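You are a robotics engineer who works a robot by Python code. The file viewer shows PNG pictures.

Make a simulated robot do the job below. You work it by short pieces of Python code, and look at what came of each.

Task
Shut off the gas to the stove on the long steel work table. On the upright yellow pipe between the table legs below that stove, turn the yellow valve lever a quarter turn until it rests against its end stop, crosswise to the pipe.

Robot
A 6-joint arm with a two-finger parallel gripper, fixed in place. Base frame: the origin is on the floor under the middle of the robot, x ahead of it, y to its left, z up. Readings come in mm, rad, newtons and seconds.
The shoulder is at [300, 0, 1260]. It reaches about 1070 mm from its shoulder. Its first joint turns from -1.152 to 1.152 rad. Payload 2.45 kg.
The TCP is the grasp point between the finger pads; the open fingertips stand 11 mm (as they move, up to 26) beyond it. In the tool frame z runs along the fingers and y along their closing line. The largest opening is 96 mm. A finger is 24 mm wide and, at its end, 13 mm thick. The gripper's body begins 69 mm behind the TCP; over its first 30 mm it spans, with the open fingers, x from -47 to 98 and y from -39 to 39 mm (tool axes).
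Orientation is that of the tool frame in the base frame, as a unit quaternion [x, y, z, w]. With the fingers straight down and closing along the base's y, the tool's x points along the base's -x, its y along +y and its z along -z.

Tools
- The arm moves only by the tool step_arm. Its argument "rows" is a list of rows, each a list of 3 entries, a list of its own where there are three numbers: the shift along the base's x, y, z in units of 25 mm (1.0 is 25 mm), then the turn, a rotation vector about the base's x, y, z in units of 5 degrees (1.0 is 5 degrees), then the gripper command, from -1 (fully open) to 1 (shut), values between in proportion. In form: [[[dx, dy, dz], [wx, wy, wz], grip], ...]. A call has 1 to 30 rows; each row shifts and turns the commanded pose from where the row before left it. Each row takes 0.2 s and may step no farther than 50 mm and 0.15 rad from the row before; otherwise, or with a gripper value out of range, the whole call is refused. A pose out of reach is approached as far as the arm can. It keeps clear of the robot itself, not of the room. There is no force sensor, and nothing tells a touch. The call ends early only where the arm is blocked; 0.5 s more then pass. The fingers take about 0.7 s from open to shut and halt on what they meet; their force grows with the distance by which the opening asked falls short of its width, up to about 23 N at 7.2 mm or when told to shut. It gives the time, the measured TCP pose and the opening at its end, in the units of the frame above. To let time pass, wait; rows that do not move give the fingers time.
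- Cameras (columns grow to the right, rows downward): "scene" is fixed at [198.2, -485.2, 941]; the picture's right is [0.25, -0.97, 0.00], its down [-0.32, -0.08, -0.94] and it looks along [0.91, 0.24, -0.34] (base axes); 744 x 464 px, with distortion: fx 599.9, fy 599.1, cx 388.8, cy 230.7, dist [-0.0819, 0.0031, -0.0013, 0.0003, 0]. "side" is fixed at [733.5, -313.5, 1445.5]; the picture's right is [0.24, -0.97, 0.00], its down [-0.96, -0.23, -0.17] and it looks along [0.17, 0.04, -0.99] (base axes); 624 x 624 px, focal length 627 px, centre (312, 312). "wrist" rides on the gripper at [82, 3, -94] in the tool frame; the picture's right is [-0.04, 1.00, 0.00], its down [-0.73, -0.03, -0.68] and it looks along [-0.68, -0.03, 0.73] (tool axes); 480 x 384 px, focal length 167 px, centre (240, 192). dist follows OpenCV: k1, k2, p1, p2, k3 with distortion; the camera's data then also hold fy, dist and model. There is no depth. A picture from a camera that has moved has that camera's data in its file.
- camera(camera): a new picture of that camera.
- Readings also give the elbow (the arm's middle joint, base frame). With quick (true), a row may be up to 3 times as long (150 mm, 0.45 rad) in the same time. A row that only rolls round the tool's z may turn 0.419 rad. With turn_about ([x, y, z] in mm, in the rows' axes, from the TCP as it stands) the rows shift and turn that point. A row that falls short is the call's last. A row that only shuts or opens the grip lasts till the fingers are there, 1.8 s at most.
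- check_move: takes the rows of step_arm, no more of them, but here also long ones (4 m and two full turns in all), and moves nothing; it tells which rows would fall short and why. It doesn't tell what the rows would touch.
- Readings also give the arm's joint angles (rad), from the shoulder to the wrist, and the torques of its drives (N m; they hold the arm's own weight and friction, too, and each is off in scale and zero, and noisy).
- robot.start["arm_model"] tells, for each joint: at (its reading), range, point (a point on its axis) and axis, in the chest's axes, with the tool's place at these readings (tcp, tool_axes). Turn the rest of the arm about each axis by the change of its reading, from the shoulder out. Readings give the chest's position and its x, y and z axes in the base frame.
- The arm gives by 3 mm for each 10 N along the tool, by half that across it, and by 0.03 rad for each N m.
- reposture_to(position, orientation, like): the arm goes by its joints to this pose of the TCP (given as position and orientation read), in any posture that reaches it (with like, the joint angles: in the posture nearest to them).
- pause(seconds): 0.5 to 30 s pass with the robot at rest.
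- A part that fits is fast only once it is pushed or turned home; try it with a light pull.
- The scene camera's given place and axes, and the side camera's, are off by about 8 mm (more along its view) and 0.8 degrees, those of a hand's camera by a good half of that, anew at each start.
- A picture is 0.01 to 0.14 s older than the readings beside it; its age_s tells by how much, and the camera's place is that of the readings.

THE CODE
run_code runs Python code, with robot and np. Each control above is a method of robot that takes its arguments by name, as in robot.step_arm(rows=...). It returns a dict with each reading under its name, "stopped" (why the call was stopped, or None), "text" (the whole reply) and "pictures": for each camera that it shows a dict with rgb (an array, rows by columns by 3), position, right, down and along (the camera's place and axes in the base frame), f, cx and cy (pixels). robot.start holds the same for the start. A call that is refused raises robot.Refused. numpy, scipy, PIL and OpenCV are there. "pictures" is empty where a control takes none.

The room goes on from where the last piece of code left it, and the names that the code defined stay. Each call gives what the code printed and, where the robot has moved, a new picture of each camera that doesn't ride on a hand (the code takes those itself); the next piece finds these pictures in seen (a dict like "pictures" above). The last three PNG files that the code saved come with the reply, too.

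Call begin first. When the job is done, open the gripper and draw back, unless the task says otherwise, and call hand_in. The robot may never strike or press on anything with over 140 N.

Request:
begin()

```text
The code runs in /workdir/runs/start0.
time: 0.0
position: [1023.3, -16.4, 833.2]
orientation: [0.0, 1.0, 0.0, -0.001]
finger_gap: 96.0
joint angles: [0.023, 0.757, 0.0, 1.154, 0.0, -1.909, -0.023]
joint torques: [-1.83, 25.85, -0.59, 8.47, 0.3, 0.47, -0.34]
elbow: [635.1, -10.7, 966.4]
chest position: [303.0, 0.7, 1258.8]
chest axes: [[1.0, 0.0, -0.0021], [0.0, 1.0, -0.0001], [0.0021, 0.0001, 1.0]]
at 0 s; pictures: scene, side
```

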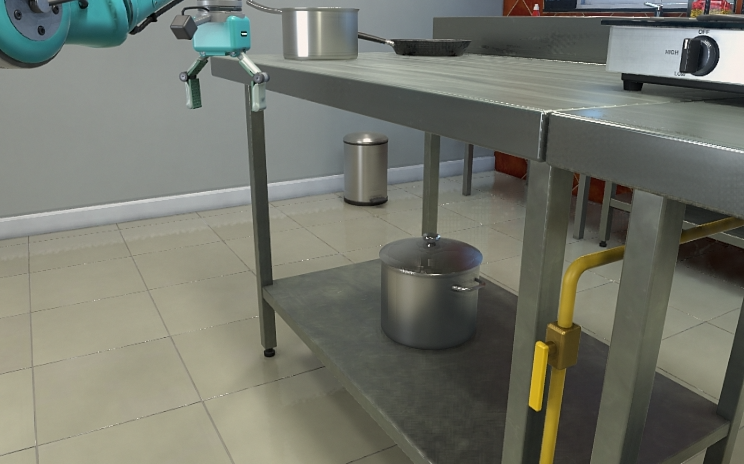

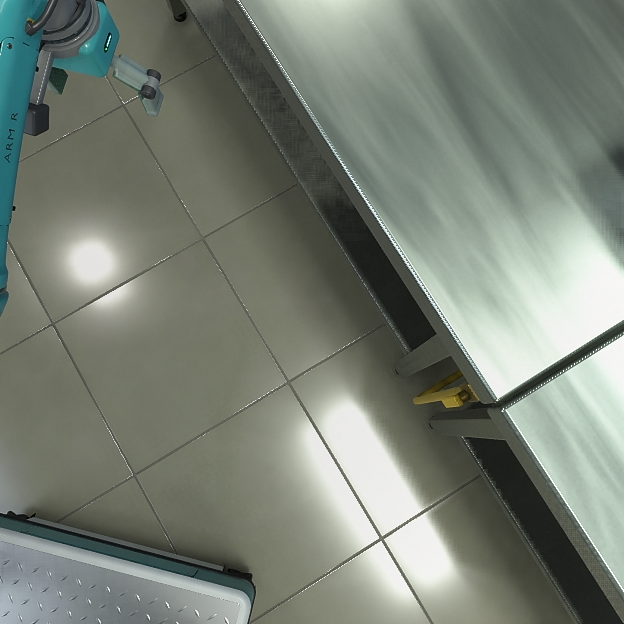

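```python
import numpy as np, cv2
from PIL import Image
print(robot.start.keys())
for k,v in robot.start.items():
    if k not in('pictures','text'): print(k,v)
P=robot.start['pictures']
for k,v in P.items():
    print(k,{a:b for a,b in v.items() if a!='rgb'})
def crop(img,box,s,name):
    im=Image.fromarray(img).crop(box); im=im.resize((im.width*s,im.height*s),Image.LANCZOS); im.save(name)
crop(P['scene']['rgb'],(480,230,680,464),4,'a.png')
crop(P['side']['rgb'],(380,320,540,460),6,'b.png')
w=robot.camera(camera='wrist')
print({a:b for a,b in w['pictures']['wrist'].items() if a!='rgb'})
Image.fromarray(w['pictures']['wrist']['rgb']).resize((960,768)).save('w.png')
```

```text
dict_keys(['stopped', 'text', 'time', 'position', 'orientation', 'finger_gap', 'joint angles', 'joint torques', 'elbow', 'chest position', 'chest axes', 'pictures', 'arm_model'])
stopped None
time 0.0
position [1023.3, -16.4, 833.2]
orientation [0.0, 1.0, 0.0, -0.001]
finger_gap 96.0
joint angles [0.023, 0.757, 0.0, 1.154, 0.0, -1.909, -0.023]
joint torques [-1.83, 25.85, -0.59, 8.47, 0.3, 0.47, -0.34]
elbow [635.1, -10.7, 966.4]
chest position [303.0, 0.7, 1258.8]
chest axes [[1.0, 0.0, -0.0021], [0.0, 1.0, -0.0001], [0.0021, 0.0001, 1.0]]
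arm_model {'at': [0.02251, 0.75677, 0.0, 1.15419, 0.0, -1.90974, -0.02234], 'range': [[-1.11701, 1.11701], [-1.46608, 2.16421], [0.0, 0.0], [0.03491, 2.56563], [-2.86234, 2.86234], [-2.00713, 2.00713], [-3.00197, 3.00197]], 'point': [[-2.8, -0.1, 101.0], [-2.6, -0.1, 1.0], [89.3, -2.2, -95.9], [333.4, -7.6, -293.8], [466.2, -10.6, -290.1], [719.0, -16.3, -200.1], [719.3, -16.3, -270.1]], 'axis': [[0.0021, 0.0001, -1.0], [-0.0225, -0.9997, -0.0001], [0.0, 0.0, 0.0], [-0.0225, -0.9997, -0.0001], [0.9418, -0.0213, 0.3355], [-0.0225, -0.9997, -0.0001], [0.0032, 0.0001, -1.0]], 'slides': [False, False, False, False, False, False, False], 'tcp': [719.7, -16.3, -421.7], 'tool_axes': [[-1.0, 0.0002, -0.0032], [0.0002, 1.0, 0.0001], [0.0032, 0.0001, -1.0]]}
scene {'position': array([ 198.2, -485.2,  941. ]), 'right': array([ 0.2501, -0.9682,  0.    ]), 'down': array([-0.3246, -0.0839, -0.9421]), 'along': array([ 0.9122,  0.2357, -0.3352]), 'f': 599.9, 'cx': 388.8, 'cy': 230.7, 'fy': 599.1, 'dist': array([-0.0819,  0.0031, -0.0013,  0.0003,  0.    ]), 'model': 'radial', 'age_s': 0.082}
wrist {'position': array([941.2, -13. , 927.5]), 'right': array([4.110e-02, 9.992e-01, 5.000e-04]), 'down': array([ 0.7347, -0.0305,  0.6777]), 'along': array([ 0.6772, -0.0275, -0.7354]), 'f': 167.4, 'cx': 240.0, 'cy': 192.0, 'age_s': 0.1}
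side {'position': array([ 733.5, -313.5, 1445.5]), 'right': array([ 0.2358, -0.9718,  0.    ]), 'down': array([-0.9573, -0.2322, -0.1721]), 'along': array([ 0.1672,  0.0406, -0.9851]), 'f': 627.2, 'cx': 312.0, 'cy': 312.0, 'age_s': 0.085}
{'position': array([941.2, -13. , 927.5]), 'right': array([4.110e-02, 9.992e-01, 5.000e-04]), 'down': array([ 0.7347, -0.0305,  0.6777]), 'along': array([ 0.6772, -0.0275, -0.7354]), 'f': 167.4, 'cx': 240.0, 'cy': 192.0, 'age_s': 0.1}
at 0 s; pictures: a.png, b.png, w.png
```

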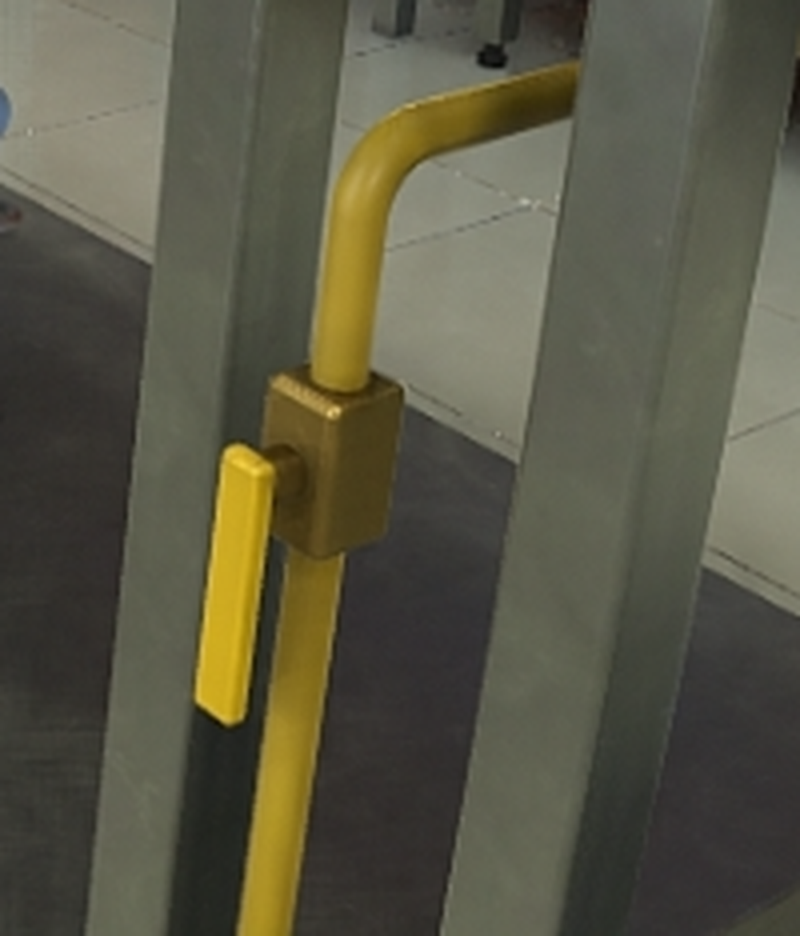

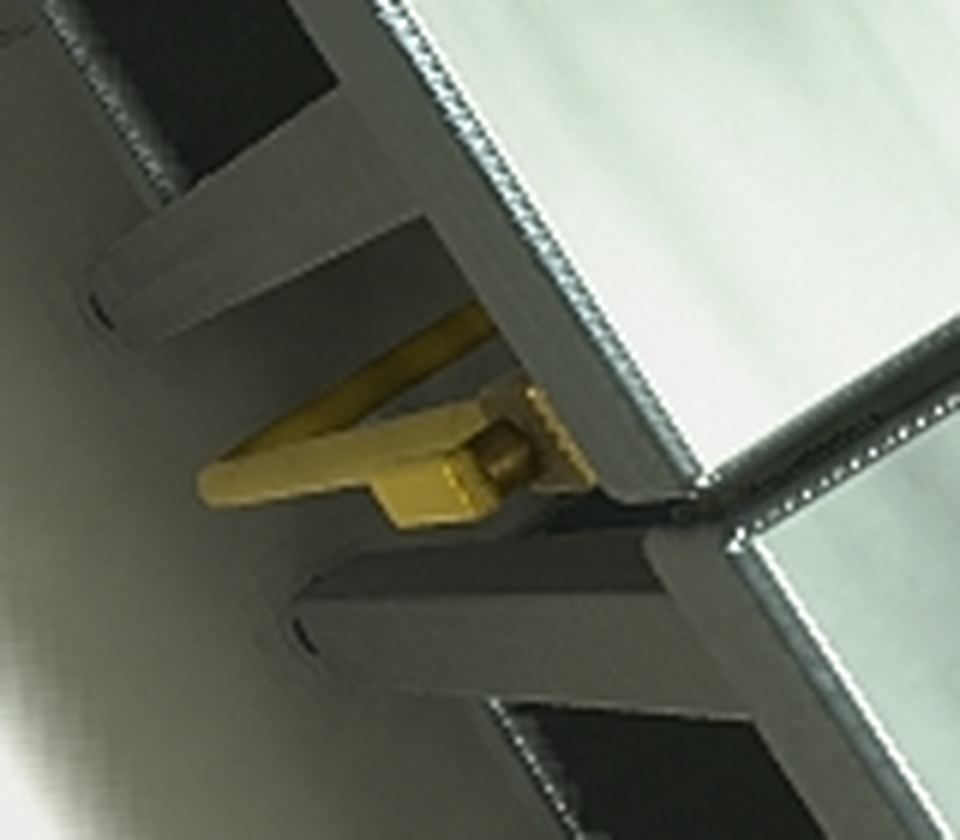

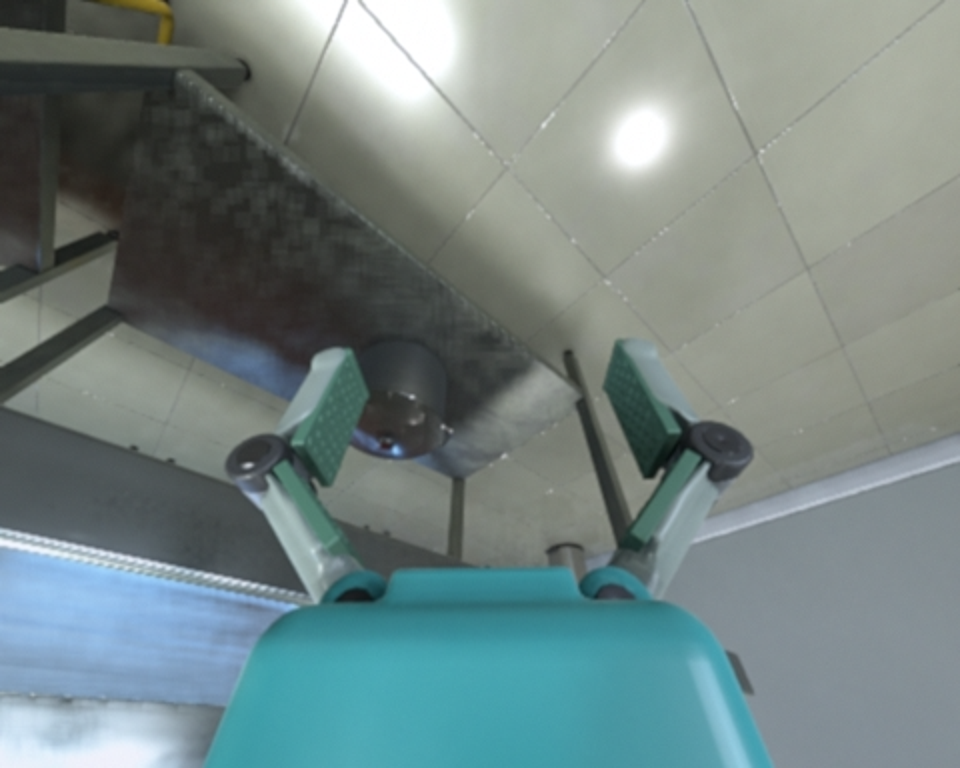

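```python
from scipy.spatial.transform import Rotation as Rot
np.set_printoptions(precision=1,suppress=True)
def ray(c,uv):
    u,v=uv
    if 'dist' in c:
        K=np.array([[c['f'],0,c['cx']],[0,c['fy'],c['cy']],[0,0,1]])
        x,y=cv2.undistortPoints(np.array([[[u,v]]],float),K,np.array(c['dist'])).ravel()
    else: x,y=(u-c['cx'])/c['f'],(v-c['cy'])/c['f']
    d=x*c['right']+y*c['down']+c['along']
    return np.array(c['position'],float),d/np.linalg.norm(d)
def tri(rs):
    A=np.zeros((3,3));b=np.zeros(3)
    for o,d in rs:
        M=np.eye(3)-np.outer(d,d);A+=M;b+=M@o
    p=np.linalg.solve(A,b)
    return p,[round(float(np.linalg.norm(np.cross(p-o,d))),1) for o,d in rs]
def proj(c,p):
    q=np.array(p)-c['position'];x,y,z=q@c['right'],q@c['down'],q@c['along'];x/=z;y/=z
    if 'dist' in c:
        k1,k2,p1,p2,k3=c['dist'];r=x*x+y*y;s=1+k1*r+k2*r*r
        x,y=x*s+2*p1*x*y+p2*(r+2*x*x),y*s+p1*(r+2*y*y)+2*p2*x*y
    return np.array([c['cx']+c['f']*x,c['cy']+c.get('fy',c['f'])*y])
def onz(r,z): o,d=r; return o+d*(z-o[2])/d[2]
sc,sd=P['scene'],P['side']
A=lambda x,y:(480+x/4,230+y/4); B=lambda x,y:(380+x/6,320+y/6)
print('lever top',tri([ray(sc,A(243,455)),ray(sd,B(468,482))]))
print('lever bot',tri([ray(sc,A(215,715)),ray(sd,B(385,505))]))
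print('body top R',tri([ray(sc,A(333,412)),ray(sd,B(592,482))]))
print('body top L',tri([ray(sc,A(272,380)),ray(sd,B(532,392))]))
print('table corner',tri([ray(sc,(545,111)),ray(sd,B(705,485))]))
for uv in [(236,0),(497,401),(507,409),(624,600)]: print(uv,onz(ray(sd,uv),860))
for uv in [(398,371),(431,425),(180,17),(414,401)]: print(uv,onz(ray(sd,uv),0))
for uv in [(205,237),(288,380),(383,538),(133,475),(52,325),(123,103)]: print(uv,onz(ray(sd,uv),0))
```

```text
lever top (array([ 807.2, -500.4,  597.3]), [3.3, 3.3])
lever bot (array([ 804.4, -500.3,  511.5]), [3.4, 3.4])
body top R (array([ 812.3, -523.7,  611.2]), [3.2, 3.2])
body top L (array([ 828.7, -507.1,  610.6]), [3.1, 3.1])
table corner (array([ 792.9, -481.5,  856.7]), [4.7, 4.7])
(236, 0) [1133.7 -135.2  860. ]
(497, 401) [ 792.  -475.3  860. ]
(507, 409) [ 787.  -485.6  860. ]
(624, 600) [ 648.2 -615.8  860. ]
(398, 371) [ 891.5 -478.8    0. ]
(431, 425) [ 789.6 -577.6    0. ]
(180, 17) [1641.3  253.     0. ]
(414, 401) [ 833.3 -528.8    0. ]
(205, 237) [1095.3   37.4    0. ]
(288, 380) [ 811.8 -237.7    0. ]
(383, 538) [ 525.  -524.8    0. ]
(133, 475) [524.5  48.1   0. ]
(52, 325) [806.  327.8   0. ]
(123, 103) [1380.3  326.6    0. ]
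at 0 s; pictures: none, as the robot has not moved
```

```python
from scipy.optimize import least_squares
am=robot.start['arm_model']; C0=np.array(robot.start['chest position']); CA=np.array(robot.start['chest axes']).T
idx=[0,1,3,4,5,6]
def fk(q):
    R=np.eye(3);p=np.zeros(3);pts=[]
    for i in range(7):
        if i==2: continue
        a=np.array(am['axis'][i]);a=a/np.linalg.norm(a);c=np.array(am['point'][i])
        pts.append(C0+CA@(R@c+p))
        Ri=Rot.from_rotvec(a*(q[i]-am['at'][i])).as_matrix()
        p=p+R@(c-Ri@c);R=R@Ri
    return C0+CA@(R@np.array(am['tcp'])+p),CA@R@np.array(am['tool_axes']).T,pts
lo=np.array([am['range'][i][0] for i in idx]);hi=np.array([am['range'][i][1] for i in idx])
def full(x): q=np.zeros(7);q[idx]=x;return q
def ik(p,R,q0):
    def f(x):
        pp,RR,_=fk(full(x));return np.r_[pp-p,300*Rot.from_matrix(RR@R.T).as_rotvec()]
    s=least_squares(f,np.clip(np.array(q0)[idx],lo+1e-3,hi-1e-3),bounds=(lo,hi))
    return full(s.x),np.linalg.norm(s.fun)
q0=np.array(robot.start['joint angles'])
print(fk(q0)[:2])
n=np.array([1,-1,0])/2**.5;t=np.array([1,1,0])/2**.5;Z=np.array([0,0,1.])
def ori(pitch,roll=0):
    a=np.radians(pitch);z=n*np.cos(a)-Z*np.sin(a);y=t;x=np.cross(y,z)
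    return np.c_[x,y,z]@Rot.from_euler('z',roll,degrees=True).as_matrix()
print(ori(0),ori(90))
piv=np.array([809,-502,588.])
for pitch in (0,10,20,30):
  for r in (20,50):
    for sg in (1,-1):
        q=q0.copy();out=[]
        for ang in (0,30,60,90):
            Q=Rot.from_rotvec(n*np.radians(ang*sg)).as_matrix()
            q,e=ik(piv+Q@(-Z*r),Q@ori(pitch),q);out.append('%s e%.0f'%(np.round(np.degrees(q[idx])).astype(int),e))
        print(pitch,r,sg,*out)
```

```text
(array([1022. ,  -16. ,  835.7]), array([[-1.,  0.,  0.],
       [ 0.,  1., -0.],
       [-0., -0., -1.]]))
[[ 0.   0.7  0.7]
 [ 0.   0.7 -0.7]
 [-1.   0.   0. ]] [[-0.7  0.7  0. ]
 [ 0.7  0.7 -0. ]
 [-0.   0.  -1. ]]
0 20 1 [45 30 11  1 48  0] e5 [43 30 11  2 48 29] e3 [43 27 19  4 44 57] e0 [42 23 29  5 38 86] e0
0 20 -1 [45 30 11  1 48  0] e5 [ 46  30  11  -1  48 -29] e3 [ 47  27  20  -2  44 -58] e0 [ 47  23  29  -3  38 -88] e0
0 50 1 [45 29 11  1 47  0] e26 [42 30 11  4 47 27] e22 [40 30 11  7 48 55] e10 [39 23 28 10 39 82] e0
0 50 -1 [45 29 11  1 47  0] e26 [ 47  30  11  -3  47 -28] e22 [ 49  30  11  -6  48 -56] e9 [ 50  23  28  -8  39 -83] e0
10 20 1 [45 19 38  1 22 -1] e0 [ 46  20  37 -13  25  41] e0 [ 46  21  33 -19  32  76] e0 [ 47  24  27 -18  40 104] e0
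10 20 -1 [45 19 38  1 22 -1] e0 [ 43  20  37  15  25 -43] e0 [ 43  21  33  21  32 -77] e0 [  42   24   27   20   41 -105] e0
10 50 1 [45 31 11  1 38 -1] e1 [44 29 14 -6 38 35] e0 [ 43  26  22 -12  38  69] e0 [ 43  24  27 -13  40 100] e0
10 50 -1 [45 31 11  1 38 -1] e1 [ 45  32   8   7  41 -35] e0 [ 46  35   2  11  48 -67] e1 [ 46  35   2  12  54 -97] e5
20 20 1 [45 16 49  6  4 -6] e0 [ 48  17  47 -56  15  83] e0 [ 50  20  38 -49  30 102] e0 [ 51  30  16 -35  50 114] e0
20 20 -1 [45 16 49  6  4 -6] e0 [ 41  17  47  58  16 -85] e0 [  39   21   38   50   31 -103] e0 [  38   31   14   35   51 -114] e0
20 50 1 [45 20 38  2 12 -2] e0 [ 46  21  36 -36  19  63] e0 [ 47  23  31 -39  32  93] e0 [ 47  28  19 -31  47 112] e0
20 50 -1 [45 20 38  2 12 -2] e0 [ 43  21  36  38  19 -65] e0 [ 42  23  31  40  32 -94] e0 [  42   28   19   32   48 -113] e0
30 20 1 [ 45  16  56  -2 -12   2] e0 [ 49  17  52  72 -19 -47] e0 [ 53  22  39 107 -35 -57] e0 [ 54  33  11 131 -56 -58] e10
30 20 -1 [ 45  16  56  -2 -12   2] e0 [ 40  17  52 -73 -20  48] e0 [  36   22   38 -107  -36   57] e0 [  35   33   11 -130  -57   58] e11
30 50 1 [45 19 47 -4 -5  5] e0 [ 48  20  43  89 -17 -64] e0 [ 50  24  33 115 -34 -65] e0 [ 51  33  11 135 -55 -60] e8
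30 50 -1 [45 19 47 -4 -5  5] e0 [ 41  20  43 -89 -18  64] e0 [  39   24   32 -115  -35   65] e0 [  38   33   11 -134  -55   60] e8
at 0 s; pictures: none, as the robot has not moved
```

```python
st={'p':np.array(robot.start['position']),'R':Rot.from_quat(robot.start['orientation']).as_matrix(),'g':-1.0,'last':robot.start}
def rows_to(p0,R0,p1,R1,g,mm=25,deg=5):
    dp=p1-p0;w=Rot.from_matrix(R1@R0.T).as_rotvec()
    N=int(max(1,np.ceil(np.linalg.norm(dp)/mm),np.ceil(np.degrees(np.linalg.norm(w))/deg)))
    return [[list(map(float,dp/N/25)),list(map(float,np.degrees(w)/N/5)),float(g)] for _ in range(N)]
def show(r):
    st['last']=r
    Rm=Rot.from_quat(r['orientation']).as_matrix()
    print('t',r['time'],'stop',r['stopped'],'p',r['position'],'gap',r['finger_gap'],'q',np.degrees(r['joint angles']),'tau',r['joint torques'])
    print('  err',np.array(r['position'])-st['p'],np.degrees(Rot.from_matrix(Rm@st['R'].T).as_rotvec()))
def go(p,R=None,g=None,mm=25,deg=5):
    R=st['R'] if R is None else R; g=st['g'] if g is None else g
    rows=rows_to(st['p'],st['R'],np.array(p,float),R,g,mm,deg)
    for i in range(0,len(rows),30):
        r=robot.step_arm(rows=rows[i:i+30])
        if r['stopped']: print(r['text']);break
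    st.update(p=np.array(p,float),R=R,g=g);show(r);return r
def wrist(name='w.png',s=2):
    c=robot.camera(camera='wrist')['pictures']['wrist']
    Image.fromarray(c['rgb']).resize((480*s,384*s),Image.LANCZOS).save(name);return c
p1=np.array([660,-356,760.]);p2=piv-n*150+Z*10
r1=rows_to(st['p'],st['R'],p1,ori(90),-1,35,5);r2=rows_to(p1,ori(90),p2,ori(35),-1,30,6)
print(len(r1),len(r2))
print(robot.check_move(rows=r1+r2)['text'])
go(p1,ori(90),mm=35)
```

```text
15 10
would fall short: row 4, 5, 6, 7, 8, 9, 10, 12 (row 4: joint 5 at its end (1 is at the shoulder); short by 22.0 mm and 0.035 rad; another posture of the arm reaches the last pose)
t 1.8 stop None p [943.7, -91.0, 817.1] gap 96.0 q [   8.1   32.4    0.    83.4    0.1 -115.5    1.8] tau [-1.59, 22.97, -0.79, 7.55, 0.23, 0.36, -0.39]
  err [283.7 265.   57.1] [-0.1 -0.2 35.1]
at 2 s; pictures: scene, side
```

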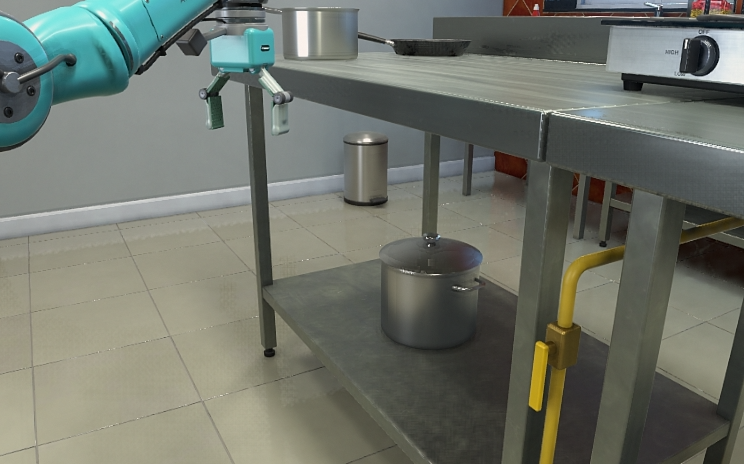

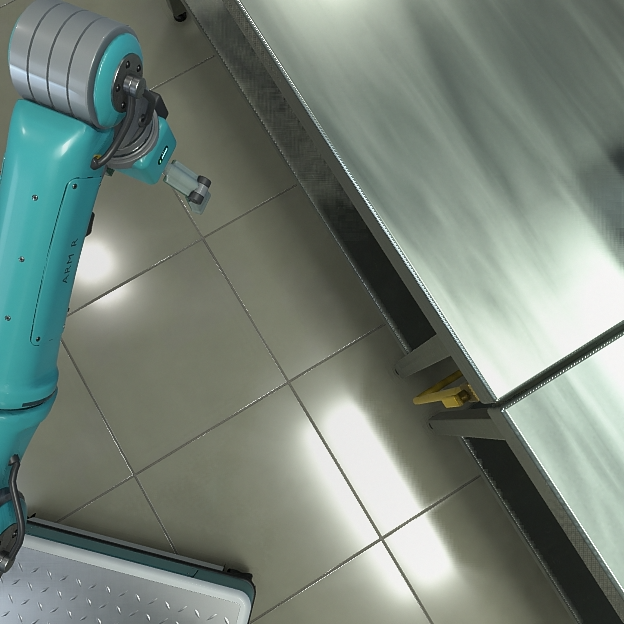

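```python
print(st['last']['text'])
def sync():
    r=st['last'];st['p']=np.array(r['position']);st['R']=Rot.from_quat(r['orientation']).as_matrix()
sync()
pa=np.array([900,-130,680.]);Ra=Rot.from_euler('z',32,degrees=True).as_matrix()@ori(75)
pb=np.array([700,-395,610.]);Rb=ori(50)
pc=piv-n*140+Z*0;Rc=ori(30)
rows=rows_to(st['p'],st['R'],pa,Ra,-1,30,5)+rows_to(pa,Ra,pb,Rb,-1,30,5)+rows_to(pb,Rb,pc,Rc,-1,30,5)
print(len(rows),robot.check_move(rows=rows)['text'])
q=np.array(st['last']['joint angles'])
for p,R in((pa,Ra),(pb,Rb),(pc,Rc),(pc,ori(15)),(piv-n*70-Z*20,ori(12))):
    q,e=ik(p,R,q);print(np.degrees(q),round(e,1),'n.p',round(p@n),'elbow',fk(q)[2][2],'wrist',fk(q)[2][4])
```

```text
time: 1.8
position: [943.7, -91.0, 817.1]
orientation: [0.086, 0.996, 0.0, 0.002]
finger_gap: 96.0
joint angles: [0.141, 0.565, 0.0, 1.456, 0.002, -2.016, 0.031]
joint torques: [-1.59, 22.97, -0.79, 7.55, 0.23, 0.36, -0.39]
elbow: [570.6, -37.1, 906.8]
out of reach, approached as far as the arm can: row 4 (row 4: joint 5 at its end (1 is at the shoulder); short by 23.0 mm and 0.035 rad)
joints allow a turn about the tool's z of: [2.967, -2.967]
chest position: [302.9, 0.5, 1258.8]
chest axes: [[1.0, -0.0001, -0.002], [0.0001, 1.0, 0.0], [0.002, 0.0, 1.0]]
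22 every row is in reach
[ 12.2  16.1   0.   87.2  -0.2 -88.3   0.8] 0.0 n.p 728 elbow [459.4 -33.8 843.4] wrist [ 844.1 -117.1  894.1]
[ 44.6  -2.1   0.   93.2  -0.3 -51.1   0.5] 0.0 n.p 774 elbow [317.8 -16.5 813.4] wrist [ 599.3 -294.3  779.8]
[ 44.4  -4.9   0.   84.2  -1.7 -19.3   1.9] 0.0 n.p 787 elbow [302.5  -1.4 812.8] wrist [ 574.3 -267.3  698.8]
[44.3 -5.1  0.  76.1  9.4  4.  -9.2] 0.0 n.p 787 elbow [301.2  -0.2 812.7] wrist [ 558.7 -251.6  645.4]
[44.4  6.4  0.  58.   2.4 13.6 -2.2] 0.0 n.p 857 elbow [364.8 -62.5 821.9] wrist [ 606.2 -299.2  614.1]
at 2 s; pictures: scene, side
```

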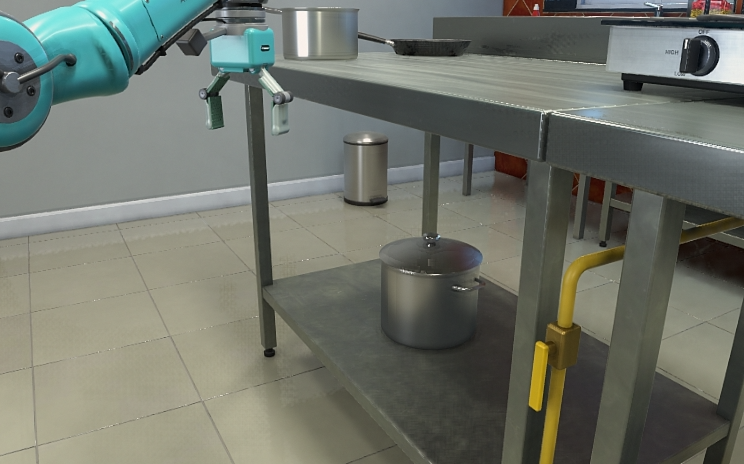

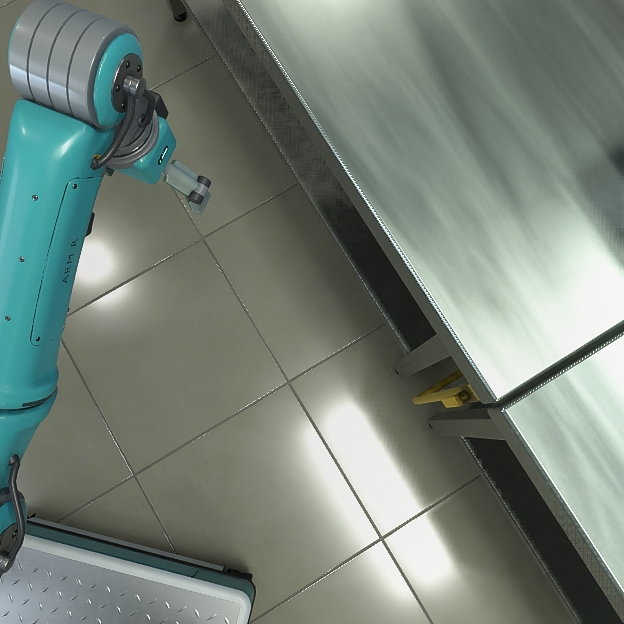

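```python
def go(p,R=None,g=None,mm=25,deg=5):
    R=st['R'] if R is None else R; g=st['g'] if g is None else g
    rows=rows_to(st['p'],st['R'],np.array(p,float),R,g,mm,deg)
    assert len(rows)<=30
    ck=robot.check_move(rows=rows)['text']
    if 'every row is in reach' not in ck: raise Exception(ck)
    r=robot.step_arm(rows=rows)
    st.update(p=np.array(p,float),R=R,g=g);show(r)
    if r['stopped'] or 'short' in r['text']: print(r['text']);sync();raise Exception('stopped')
    return r
go(pa,Ra,mm=30);go(pb,Rb,mm=30);go(pc,Rc)
w1=wrist()
```

```text
t 3.3 stop None p [897.8, -131.3, 680.0] gap 96.0 q [ 12.3  15.6   0.   88.   -0.2 -88.5   1. ] tau [-0.63, 16.63, -0.82, 8.85, 0.18, 0.88, -0.37]
  err [-2.2 -1.3  0. ] [-0.1 -0.  -0.3]
t 6.2 stop None p [696.6, -395.2, 609.9] gap 96.0 q [ 45.3  -2.7   0.   93.9   0.8 -51.   -0.5] tau [-2.32, 11.65, -0.98, 9.88, 0.2, 1.49, -0.26]
  err [-3.4 -0.2 -0.1] [ 0.1 -0.4  0.2]
t 7.5 stop None p [709.0, -403.3, 587.8] gap 96.0 q [ 44.7  -5.2   0.   84.5  -0.1 -19.2   0.3] tau [-0.94, 9.34, -0.73, 9.17, 0.37, 1.57, -0.35]
  err [-1.  -0.3 -0.2] [-0.  -0.2  0.2]
at 8 s; pictures: scene, side, w.png
```

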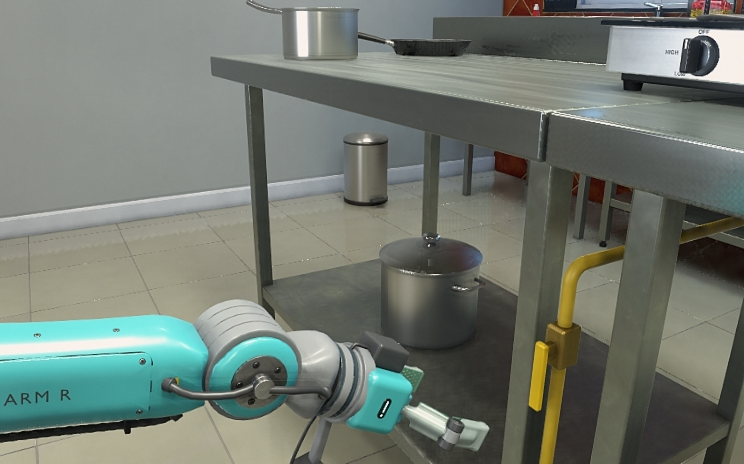

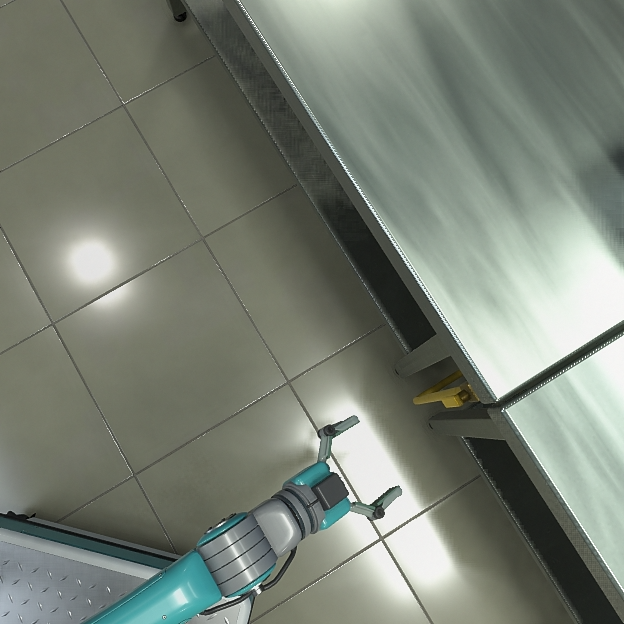

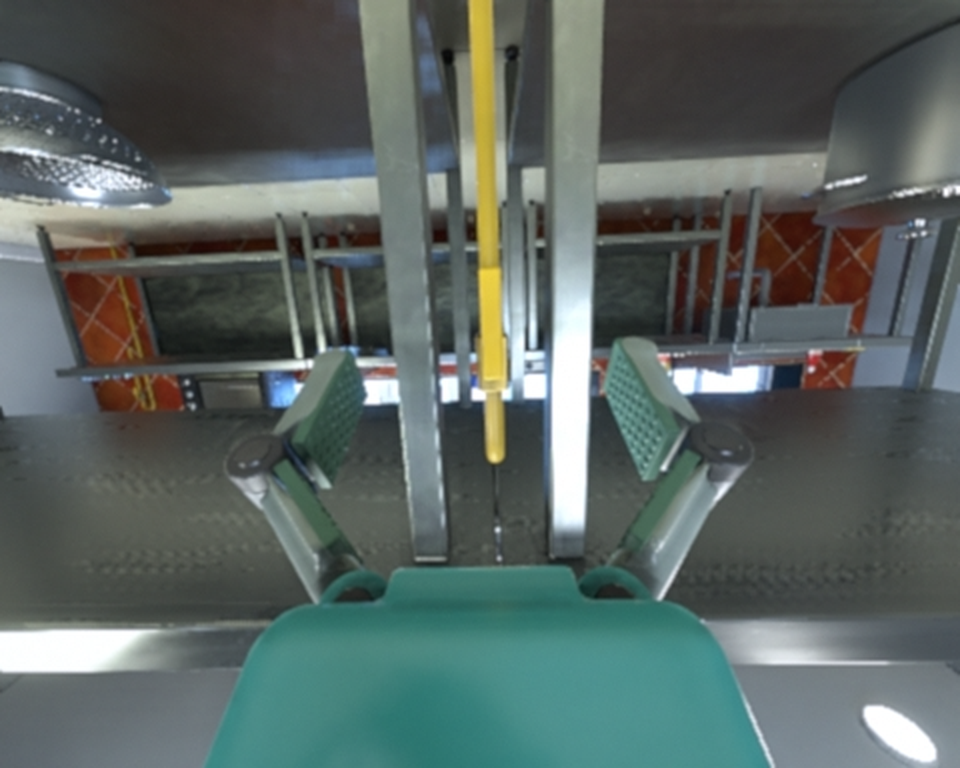

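```python
def zoom(c,p,h,s):
    u,v=proj(c,p);x0,y0=int(u-h),int(v-h*1.3)
    im=Image.fromarray(c['rgb']).crop((x0,y0,x0+2*h,y0+int(2.6*h)));return im.resize((im.width*s,im.height*s),Image.BICUBIC),(x0,y0)
W={}
for k,off in (('m',0),('l',75),('r',-75)):
    go(piv-n*60-Z*25+t*off,ori(35))
    W[k]=wrist('w%s.png'%k)
for k in W:
    im,o=zoom(W[k],piv-Z*30,60,6);im.save('z%s.png'%k);print(k,o,W[k]['position'])
```

```text
t 8.8 stop None p [766.1, -460.5, 562.8] gap 96.0 q [ 44.6   7.5   0.   69.   -0.5 -21.3   0.7] tau [-2.27, 14.12, -0.8, 8.27, 0.18, 1.55, -0.29]
  err [-0.5 -0.9 -0.2] [-0.  -0.1  0.2]
t 9.8 stop None p [818.0, -406.7, 560.6] gap 96.0 q [ 35.6   8.3   0.   67.7 -20.4 -22.4  24.4] tau [-2.53, 14.88, -0.86, 8.34, 0.21, 1.59, -0.29]
  err [-1.6 -0.2 -2.4] [-0.1 -0.   0. ]
t 11.5 stop None p [713.2, -512.9, 563.0] gap 96.0 q [ 53.8   8.1   0.   68.1  19.6 -22.6 -23.3] tau [-1.71, 14.81, -0.62, 8.23, 0.39, 1.6, -0.36]
  err [-0.3 -0.3  0. ] [-0.  -0.1  0.2]
m (181, 98) [ 681.8 -370.7  549.7]
l (115, 102) [ 732.6 -317.2  547.6]
r (250, 97) [ 627.6 -423.5  548. ]
at 11 s; pictures: scene, side, zm.png, zl.png, zr.png
```

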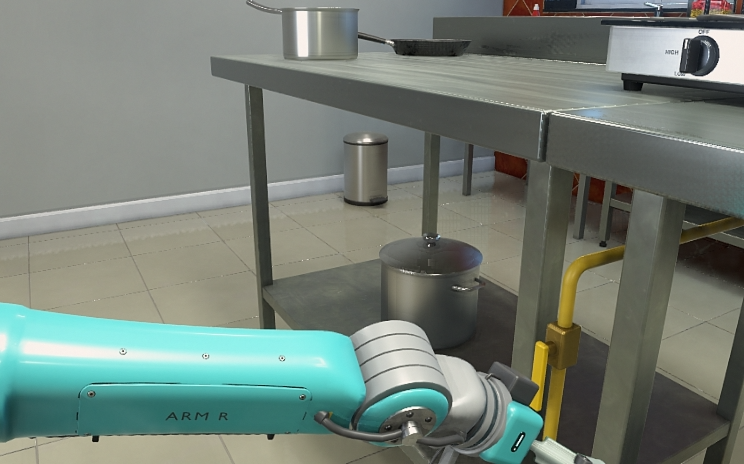

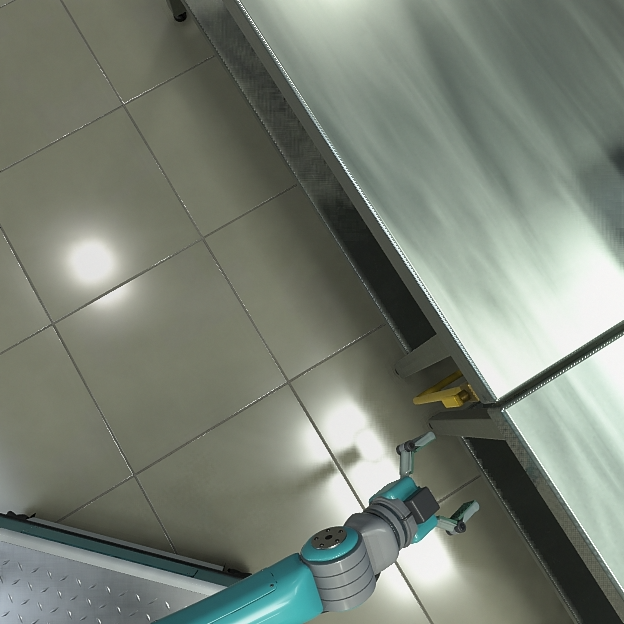

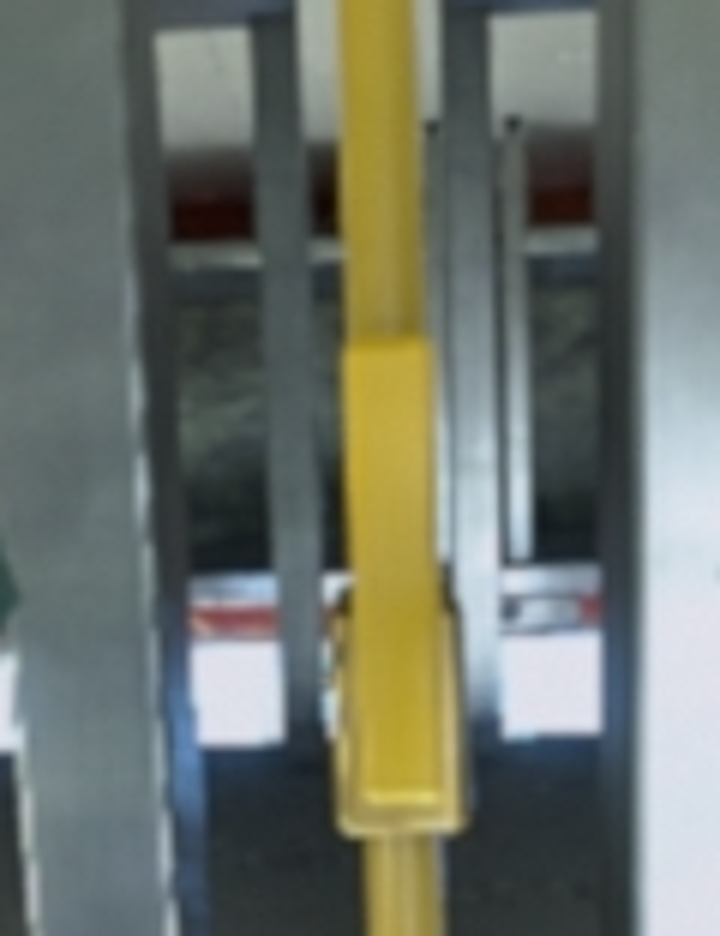

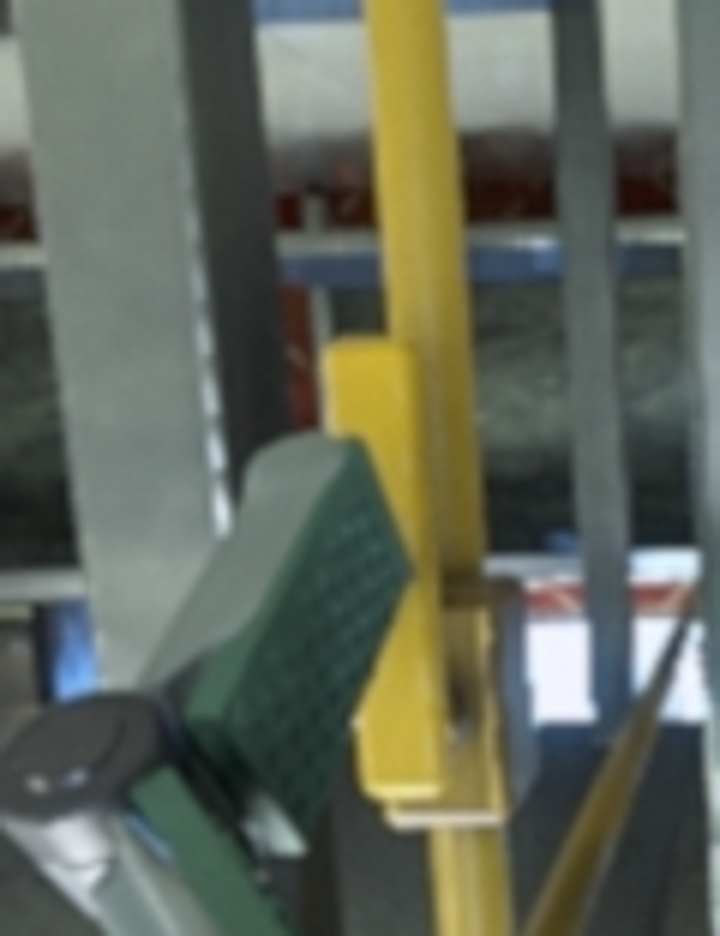

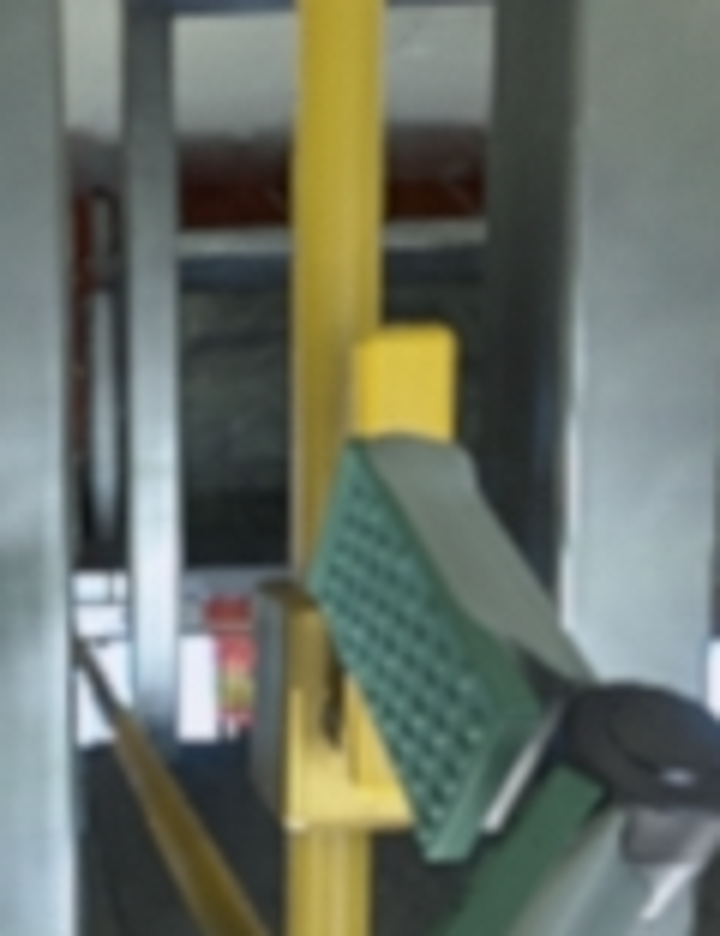

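```python
O={'m':(181,98),'l':(115,102),'r':(250,97)}
def wr(k,x,y): return ray(W[k],(O[k][0]+x/6,O[k][1]+y/6))
def ntz(p): return np.array([p@n,p@t,p[2]])
def T(name,**kw):
    p,e=tri([wr(k,*v) for k,v in kw.items()]);print(name,p,ntz(p),e);return p
T('lever bottom -t',m=(343,342),l=(325,341),r=(375,326))
T('lever bottom +t',m=(432,339),l=(402,339),r=(457,325))
T('lever top -t',m=(360,803),l=(367,797),r=(362,800))
T('lever top +t',m=(440,802),l=(437,796))
T('body top -t',m=(340,835),l=(388,826),r=(290,829))
T('body top +t',m=(467,833),l=(503,824))
T('body bot +t',m=(455,610),l=(490,603))
T('body bot -t',m=(335,615),r=(288,607))
# leg edges : vertical lines -> intersect in plan
def plan(**kw):
    rs=[]
    for k,v in kw.items():
        o,d=wr(k,*v);o=o*[1,1,0];d=d*[1,1,0];rs.append((o,d/np.linalg.norm(d)))
    p,e=tri(rs);return ntz(p),e
print('leg -t inner front',plan(m=(137,400),l=(205,400),r=(66,400)))
print('leg +t inner front',plan(m=(637,400),r=(567,400),l=(693,400)))
print('pipe',plan(m=(382,200),l=(420,200),r=(338,200)))
print(ntz(piv))
```

```text
lever bottom -t [ 803.  -498.6  534.2] [920.3 215.2 534.2] [1.3, 0.5, 1.6]
lever bottom +t [ 812.9 -488.3  534.4] [920.1 229.5 534.4] [1.2, 0.4, 1.4]
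lever top -t [ 803.5 -498.9  618.2] [920.9 215.4 618.2] [0.6, 0.6, 0.8]
lever top +t [ 812.3 -487.7  618.1] [919.3 229.5 618.1] [0.1, 0.1]
body top -t [ 815.3 -518.4  633.2] [943.1 210.  633.2] [0.5, 0.8, 1.4]
body top +t [ 830.2 -496.7  632.1] [938.3 235.8 632.1] [0.1, 0.1]
body bot +t [ 833.2 -501.3  587. ] [943.7 234.7 587. ] [0.2, 0.2]
body bot -t [ 818.7 -521.3  587.1] [947.5 210.3 587.1] [1.1, 1.1]
leg -t inner front (array([965.8, 167.6,   0. ]), [0.2, 0.1, 0.1])
leg +t inner front (array([967.2, 276.5,   0. ]), [0.4, 0.3, 0.2])
pipe (array([956.6, 222.3,   0. ]), [0.3, 0.1, 0.1])
[927.  217.1 588. ]
at 11 s; pictures: none, as the robot has not moved
```

```python
piv=921*n+222.3*t+610*Z
go(piv-n*60-Z*5,ori(35))
W['m2']=wrist('tmp.png')
go(piv-n*60-Z*5,ori(35,80),deg=8)
W['p']=wrist('wp.png')
go(piv-n*60-Z*5,ori(35,-80),deg=8)
W['q']=wrist('wq.png')
def zoom(c,p,h,s):
    u,v=proj(c,p);x0,y0=int(u-h),int(v-h)
    im=Image.fromarray(c['rgb']).crop((x0,y0,x0+2*h,y0+2*h));return im.resize((im.width*s,im.height*s),Image.BICUBIC),(x0,y0)
for k in ('m2','p','q'):
    im,O[k]=zoom(W[k],piv-Z*30,70,6);im.save('z%s.png'%k);print(k,O[k],W[k]['position'])
    for nm,pt in (('bot-t',(920.3,215.2,534.2)),('bot+t',(920.1,229.5,534.4)),('top-t',(920.9,215.4,618.2)),('top+t',(919.3,229.5,618.1))):
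        print('  ',nm,(proj(W[k],pt[0]*n+pt[1]*t+pt[2]*Z)-O[k])*6)
```

```text
t 12.8 stop None p [764.1, -454.8, 605.9] gap 96.0 q [ 44.2   4.8   0.   78.7  -1.3 -28.4   1.6] tau [-1.32, 14.26, -0.71, 9.11, 0.16, 1.67, -0.31]
  err [-1.9 -3.2  0.9] [-0.1 -0.   0. ]
t 15.2 stop None p [763.2, -452.6, 603.3] gap 96.0 q [ 43.9   4.8   0.   78.4  -2.8 -28.   83.2] tau [-1.98, 13.62, -0.73, 9.33, 0.22, 1.56, -0.28]
  err [-2.8 -1.  -1.7] [-0.2  0.1 -0.3]
t 20.0 stop None p [765.5, -453.0, 605.7] gap 96.0 q [ 44.1   4.9   0.   78.7  -1.2 -28.8 -78.2] tau [-1.44, 13.56, -0.98, 9.15, 0.28, 1.67, -0.29]
  err [-0.5 -1.4  0.7] [ 0.5  0.1 -0.1]
m2 (172, 88) [ 679.2 -363.3  592.1]
   bot-t [372.6 152.6]
   bot+t [455.2 149.9]
   top-t [391.  631.9]
   top+t [467.6 630.4]
p (185, 76) [ 762.9 -335.6  647.9]
   bot-t [212.1 365.3]
   bot+t [216.5 291.1]
   top-t [614.6 548.9]
   top+t [640.2 476.4]
q (155, 80) [ 646.3 -447.2  644.1]
   bot-t [619.9 275.8]
   bot+t [630.4 349.3]
   top-t [211.5 491.5]
   top+t [250.7 565.5]
at 20 s; pictures: scene, side, zm2.png, zp.png, zq.png
```

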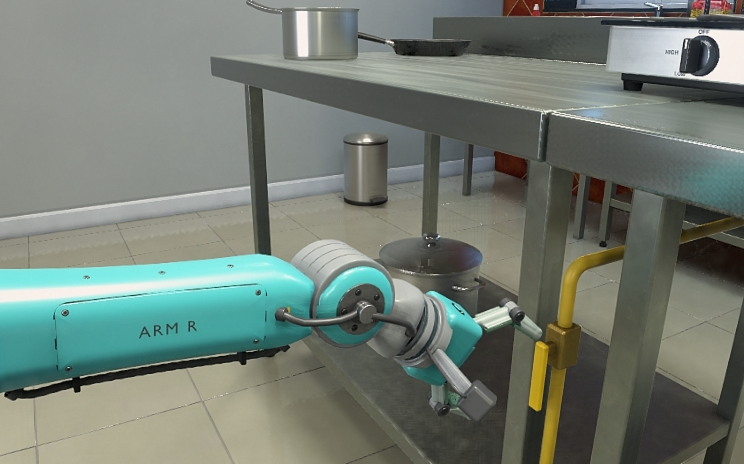

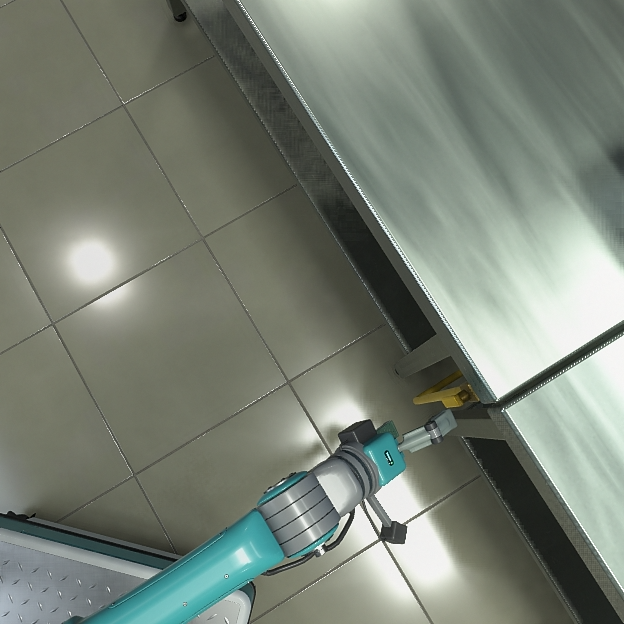

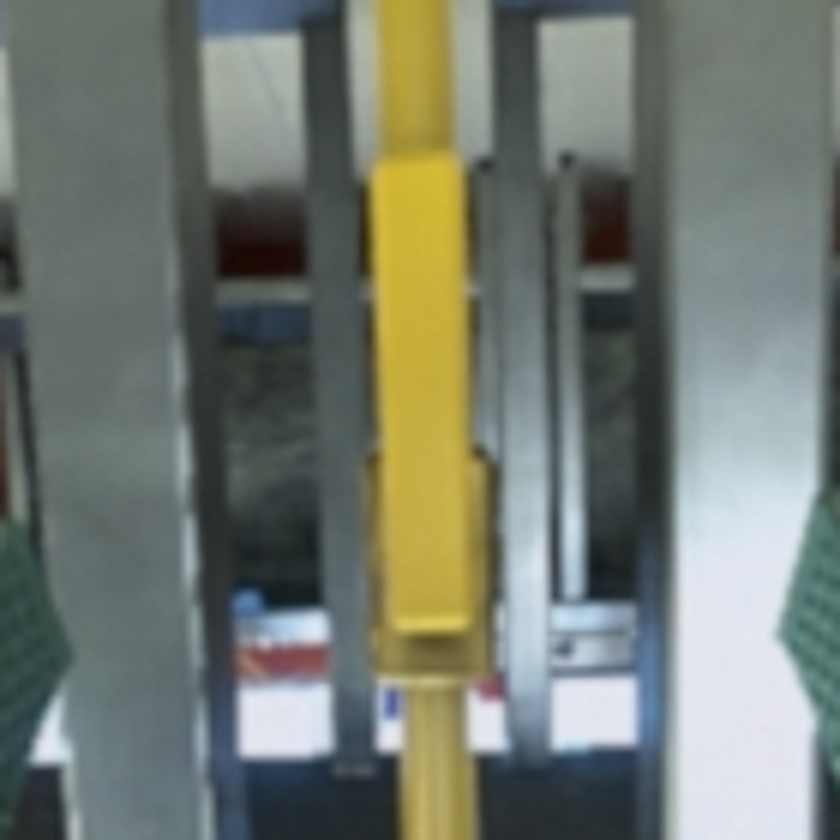

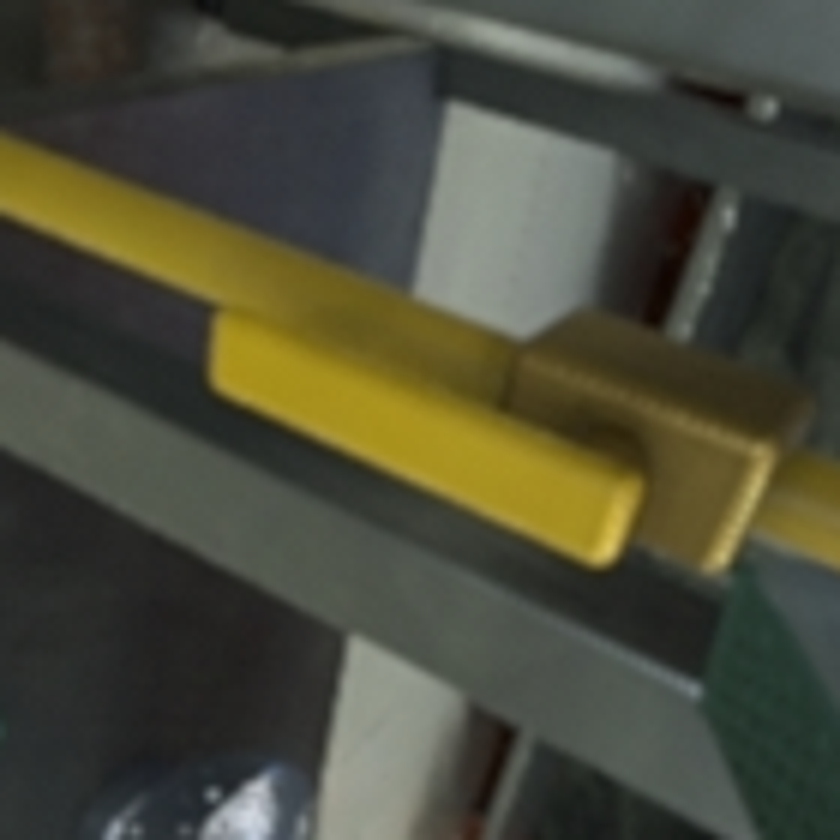

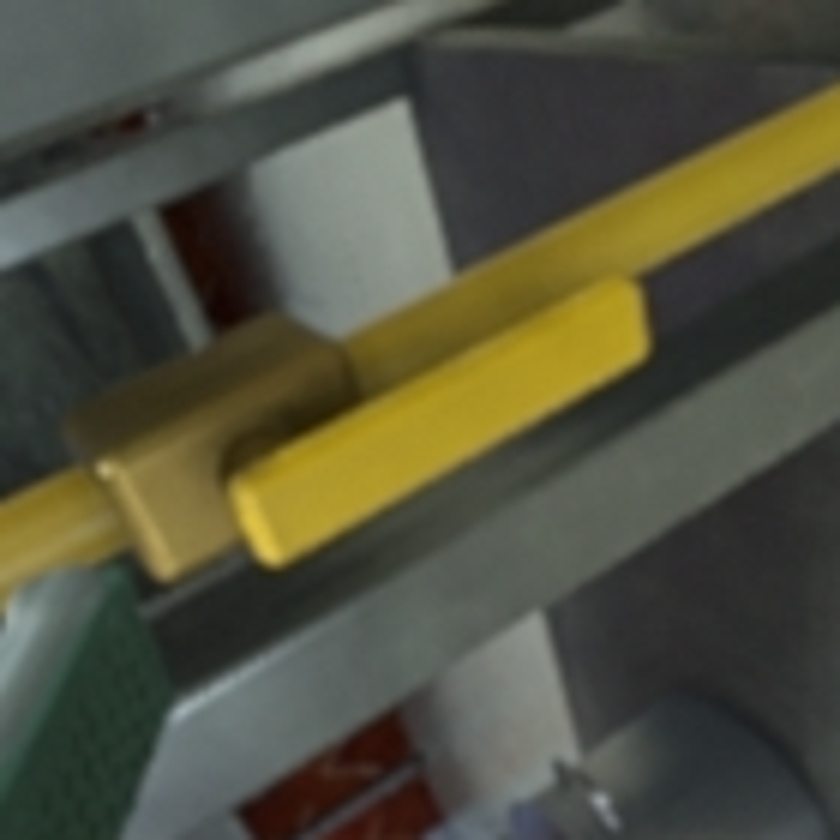

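```python
obs={
'lb-':dict(m=(343,342),l=(325,341),r=(375,326),m2=(372,158),p=(209,386),q=(636,288)),
'lb+':dict(m=(432,339),l=(402,339),r=(457,325),m2=(461,154),p=(213,325),q=(651,350)),
'lt-':dict(m=(360,803),l=(367,797),r=(362,800),m2=(393,630),p=(597,568),q=(243,498)),
'lt+':dict(m=(440,802),l=(437,796),m2=(470,628),p=(620,498),q=(274,567)),
'bt-':dict(m=(340,835),l=(388,826),r=(290,829),m2=(375,683),p=(714,572),q=(103,468)),
'bt+':dict(m=(467,833),l=(503,824),m2=(492,680),p=(764,452),q=(165,580)),
'bb-':dict(m=(335,615),r=(288,607),m2=(365,456),q=(342,348)),
'bb+':dict(m=(455,610),l=(490,603),m2=(485,453),p=(518,355))}
def corr(c,e):
    M=np.c_[c['right'],c['down'],c['along']];M2=M@Rot.from_rotvec(np.radians(e[3:])).as_matrix()
    d=dict(c);d.update(position=c['position']+M@e[:3],right=M2[:,0],down=M2[:,1],along=M2[:,2]);return d
names=list(obs)
x0=np.r_[np.zeros(6),np.concatenate([tri([wr(k,*v) for k,v in obs[a].items()])[0] for a in names])]
def f(x):
    r=[x[:3]/3,x[3:6]/.5]
    for i,a in enumerate(names):
        for k,v in obs[a].items(): r.append((proj(corr(W[k],x[:6]),x[6+3*i:9+3*i])-O[k]-np.array(v)/6)/.8)
    return np.concatenate(r)
s=least_squares(f,x0);E=s.x[:6];print(E,np.sqrt(np.mean(s.fun**2)))
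for i,a in enumerate(names):print(a,ntz(s.x[6+3*i:9+3*i]))
```

```text
[-1.8 -1.4 -1.4  0.5 -0.   0.4] 0.6780069875124385
lb- [919.8 214.  531.3]
lb+ [919.1 227.9 531.5]
lt- [919.8 213.6 614.7]
lt+ [918.9 227.5 614.8]
bt- [942.1 208.3 629.3]
bt+ [941.  232.9 629.3]
bb- [941.9 208.3 582.6]
bb+ [941.6 232.9 583. ]
at 20 s; pictures: none, as the robot has not moved
```

```python
PT,PZ=220.7,606.
def P3(a,b,c): return a*n+b*t+c*Z
q=np.array(st['last']['joint angles']);q[6]=0;q[5]=.4;q[4]=0
for sg in (1,-1):
    qq=q.copy()
    for ang in (0,30,60,95):
        Q=Rot.from_rotvec(n*np.radians(ang*sg)).as_matrix()
        qq,e=ik(P3(912,PT,PZ)+Q@(-Z*52),Q@ori(8),qq);print(sg,ang,np.degrees(qq),round(e,1))
go(P3(850,PT,575),ori(35),deg=8)
pso=P3(850,PT,562)
ql,e=ik(pso,ori(8),q);print(np.degrees(ql),e)
qa=np.array(st['last']['joint angles'])
for s_ in np.linspace(0,1,5): print(ntz(fk(qa+(ql-qa)*s_)[0]))
r=robot.reposture_to(position=list(map(float,pso)),orientation=list(map(float,Rot.from_matrix(ori(8)).as_quat())),like=list(map(float,ql)))
st.update(p=pso,R=ori(8));show(r)
r=robot.step_arm(rows=[[[0,0,0],[0,0,0],0.7]]);st['g']=.7;show(r)
c=wrist()
```

```text
1 0 [44.1 19.9  0.  33.2  1.9 29.  -1.6] 0.0
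1 30 [42.8 19.3  0.  34.6 -3.7 29.2 33.3] 0.0
1 60 [41.9 17.9  0.  38.4 -7.7 29.9 66.6] 0.0
1 95 [ 41.6  16.    0.   43.7  -8.7  31.4 102.5] 0.0
-1 0 [44.1 19.9  0.  33.2  1.9 29.  -1.6] 0.0
-1 30 [ 45.3  19.2   0.   34.8   7.5  29.3 -36.4] 0.0
-1 60 [ 46.2  17.8   0.   38.6  11.4  30.1 -69.7] 0.0
-1 95 [  46.6   15.8    0.    43.8   12.3   31.6 -105.5] 0.0
t 22.4 stop None p [754.8, -444.9, 575.0] gap 96.0 q [ 44.2   4.3   0.   74.5  -1.7 -23.4   2.2] tau [-1.98, 13.91, -1.07, 9.37, 0.16, 1.61, -0.36]
  err [-2.3  0.1  0. ] [-0.1 -0.3 -0.1]
[43.9  7.   0.  53.5  2.9 21.5 -2.6] 4.318657389414751e-13
[847.8 219.4 576. ]
[855.9 222.4 569. ]
[859.  223.6 564.5]
[857.  223.  562.2]
[850.  220.7 562. ]
t 24.1 stop None p [756.8, -444.6, 562.1] gap 96.0 q [44.   6.6  0.  54.4  2.2 21.  -1.9] tau [-1.45, 13.46, -0.87, 7.9, 0.32, 1.89, -0.33]
  err [-0.3  0.4  0.1] [0.1 0.  0.2]
t 25.0 stop None p [756.8, -445.0, 562.4] gap 14.8 q [44.   6.6  0.  54.4  2.4 20.8 -2.2] tau [-2.12, 13.06, -0.81, 7.95, 0.24, 1.9, -0.33]
  err [-0.3 -0.   0.4] [0.  0.2 0.1]
at 25 s; pictures: scene, side, w.png
```

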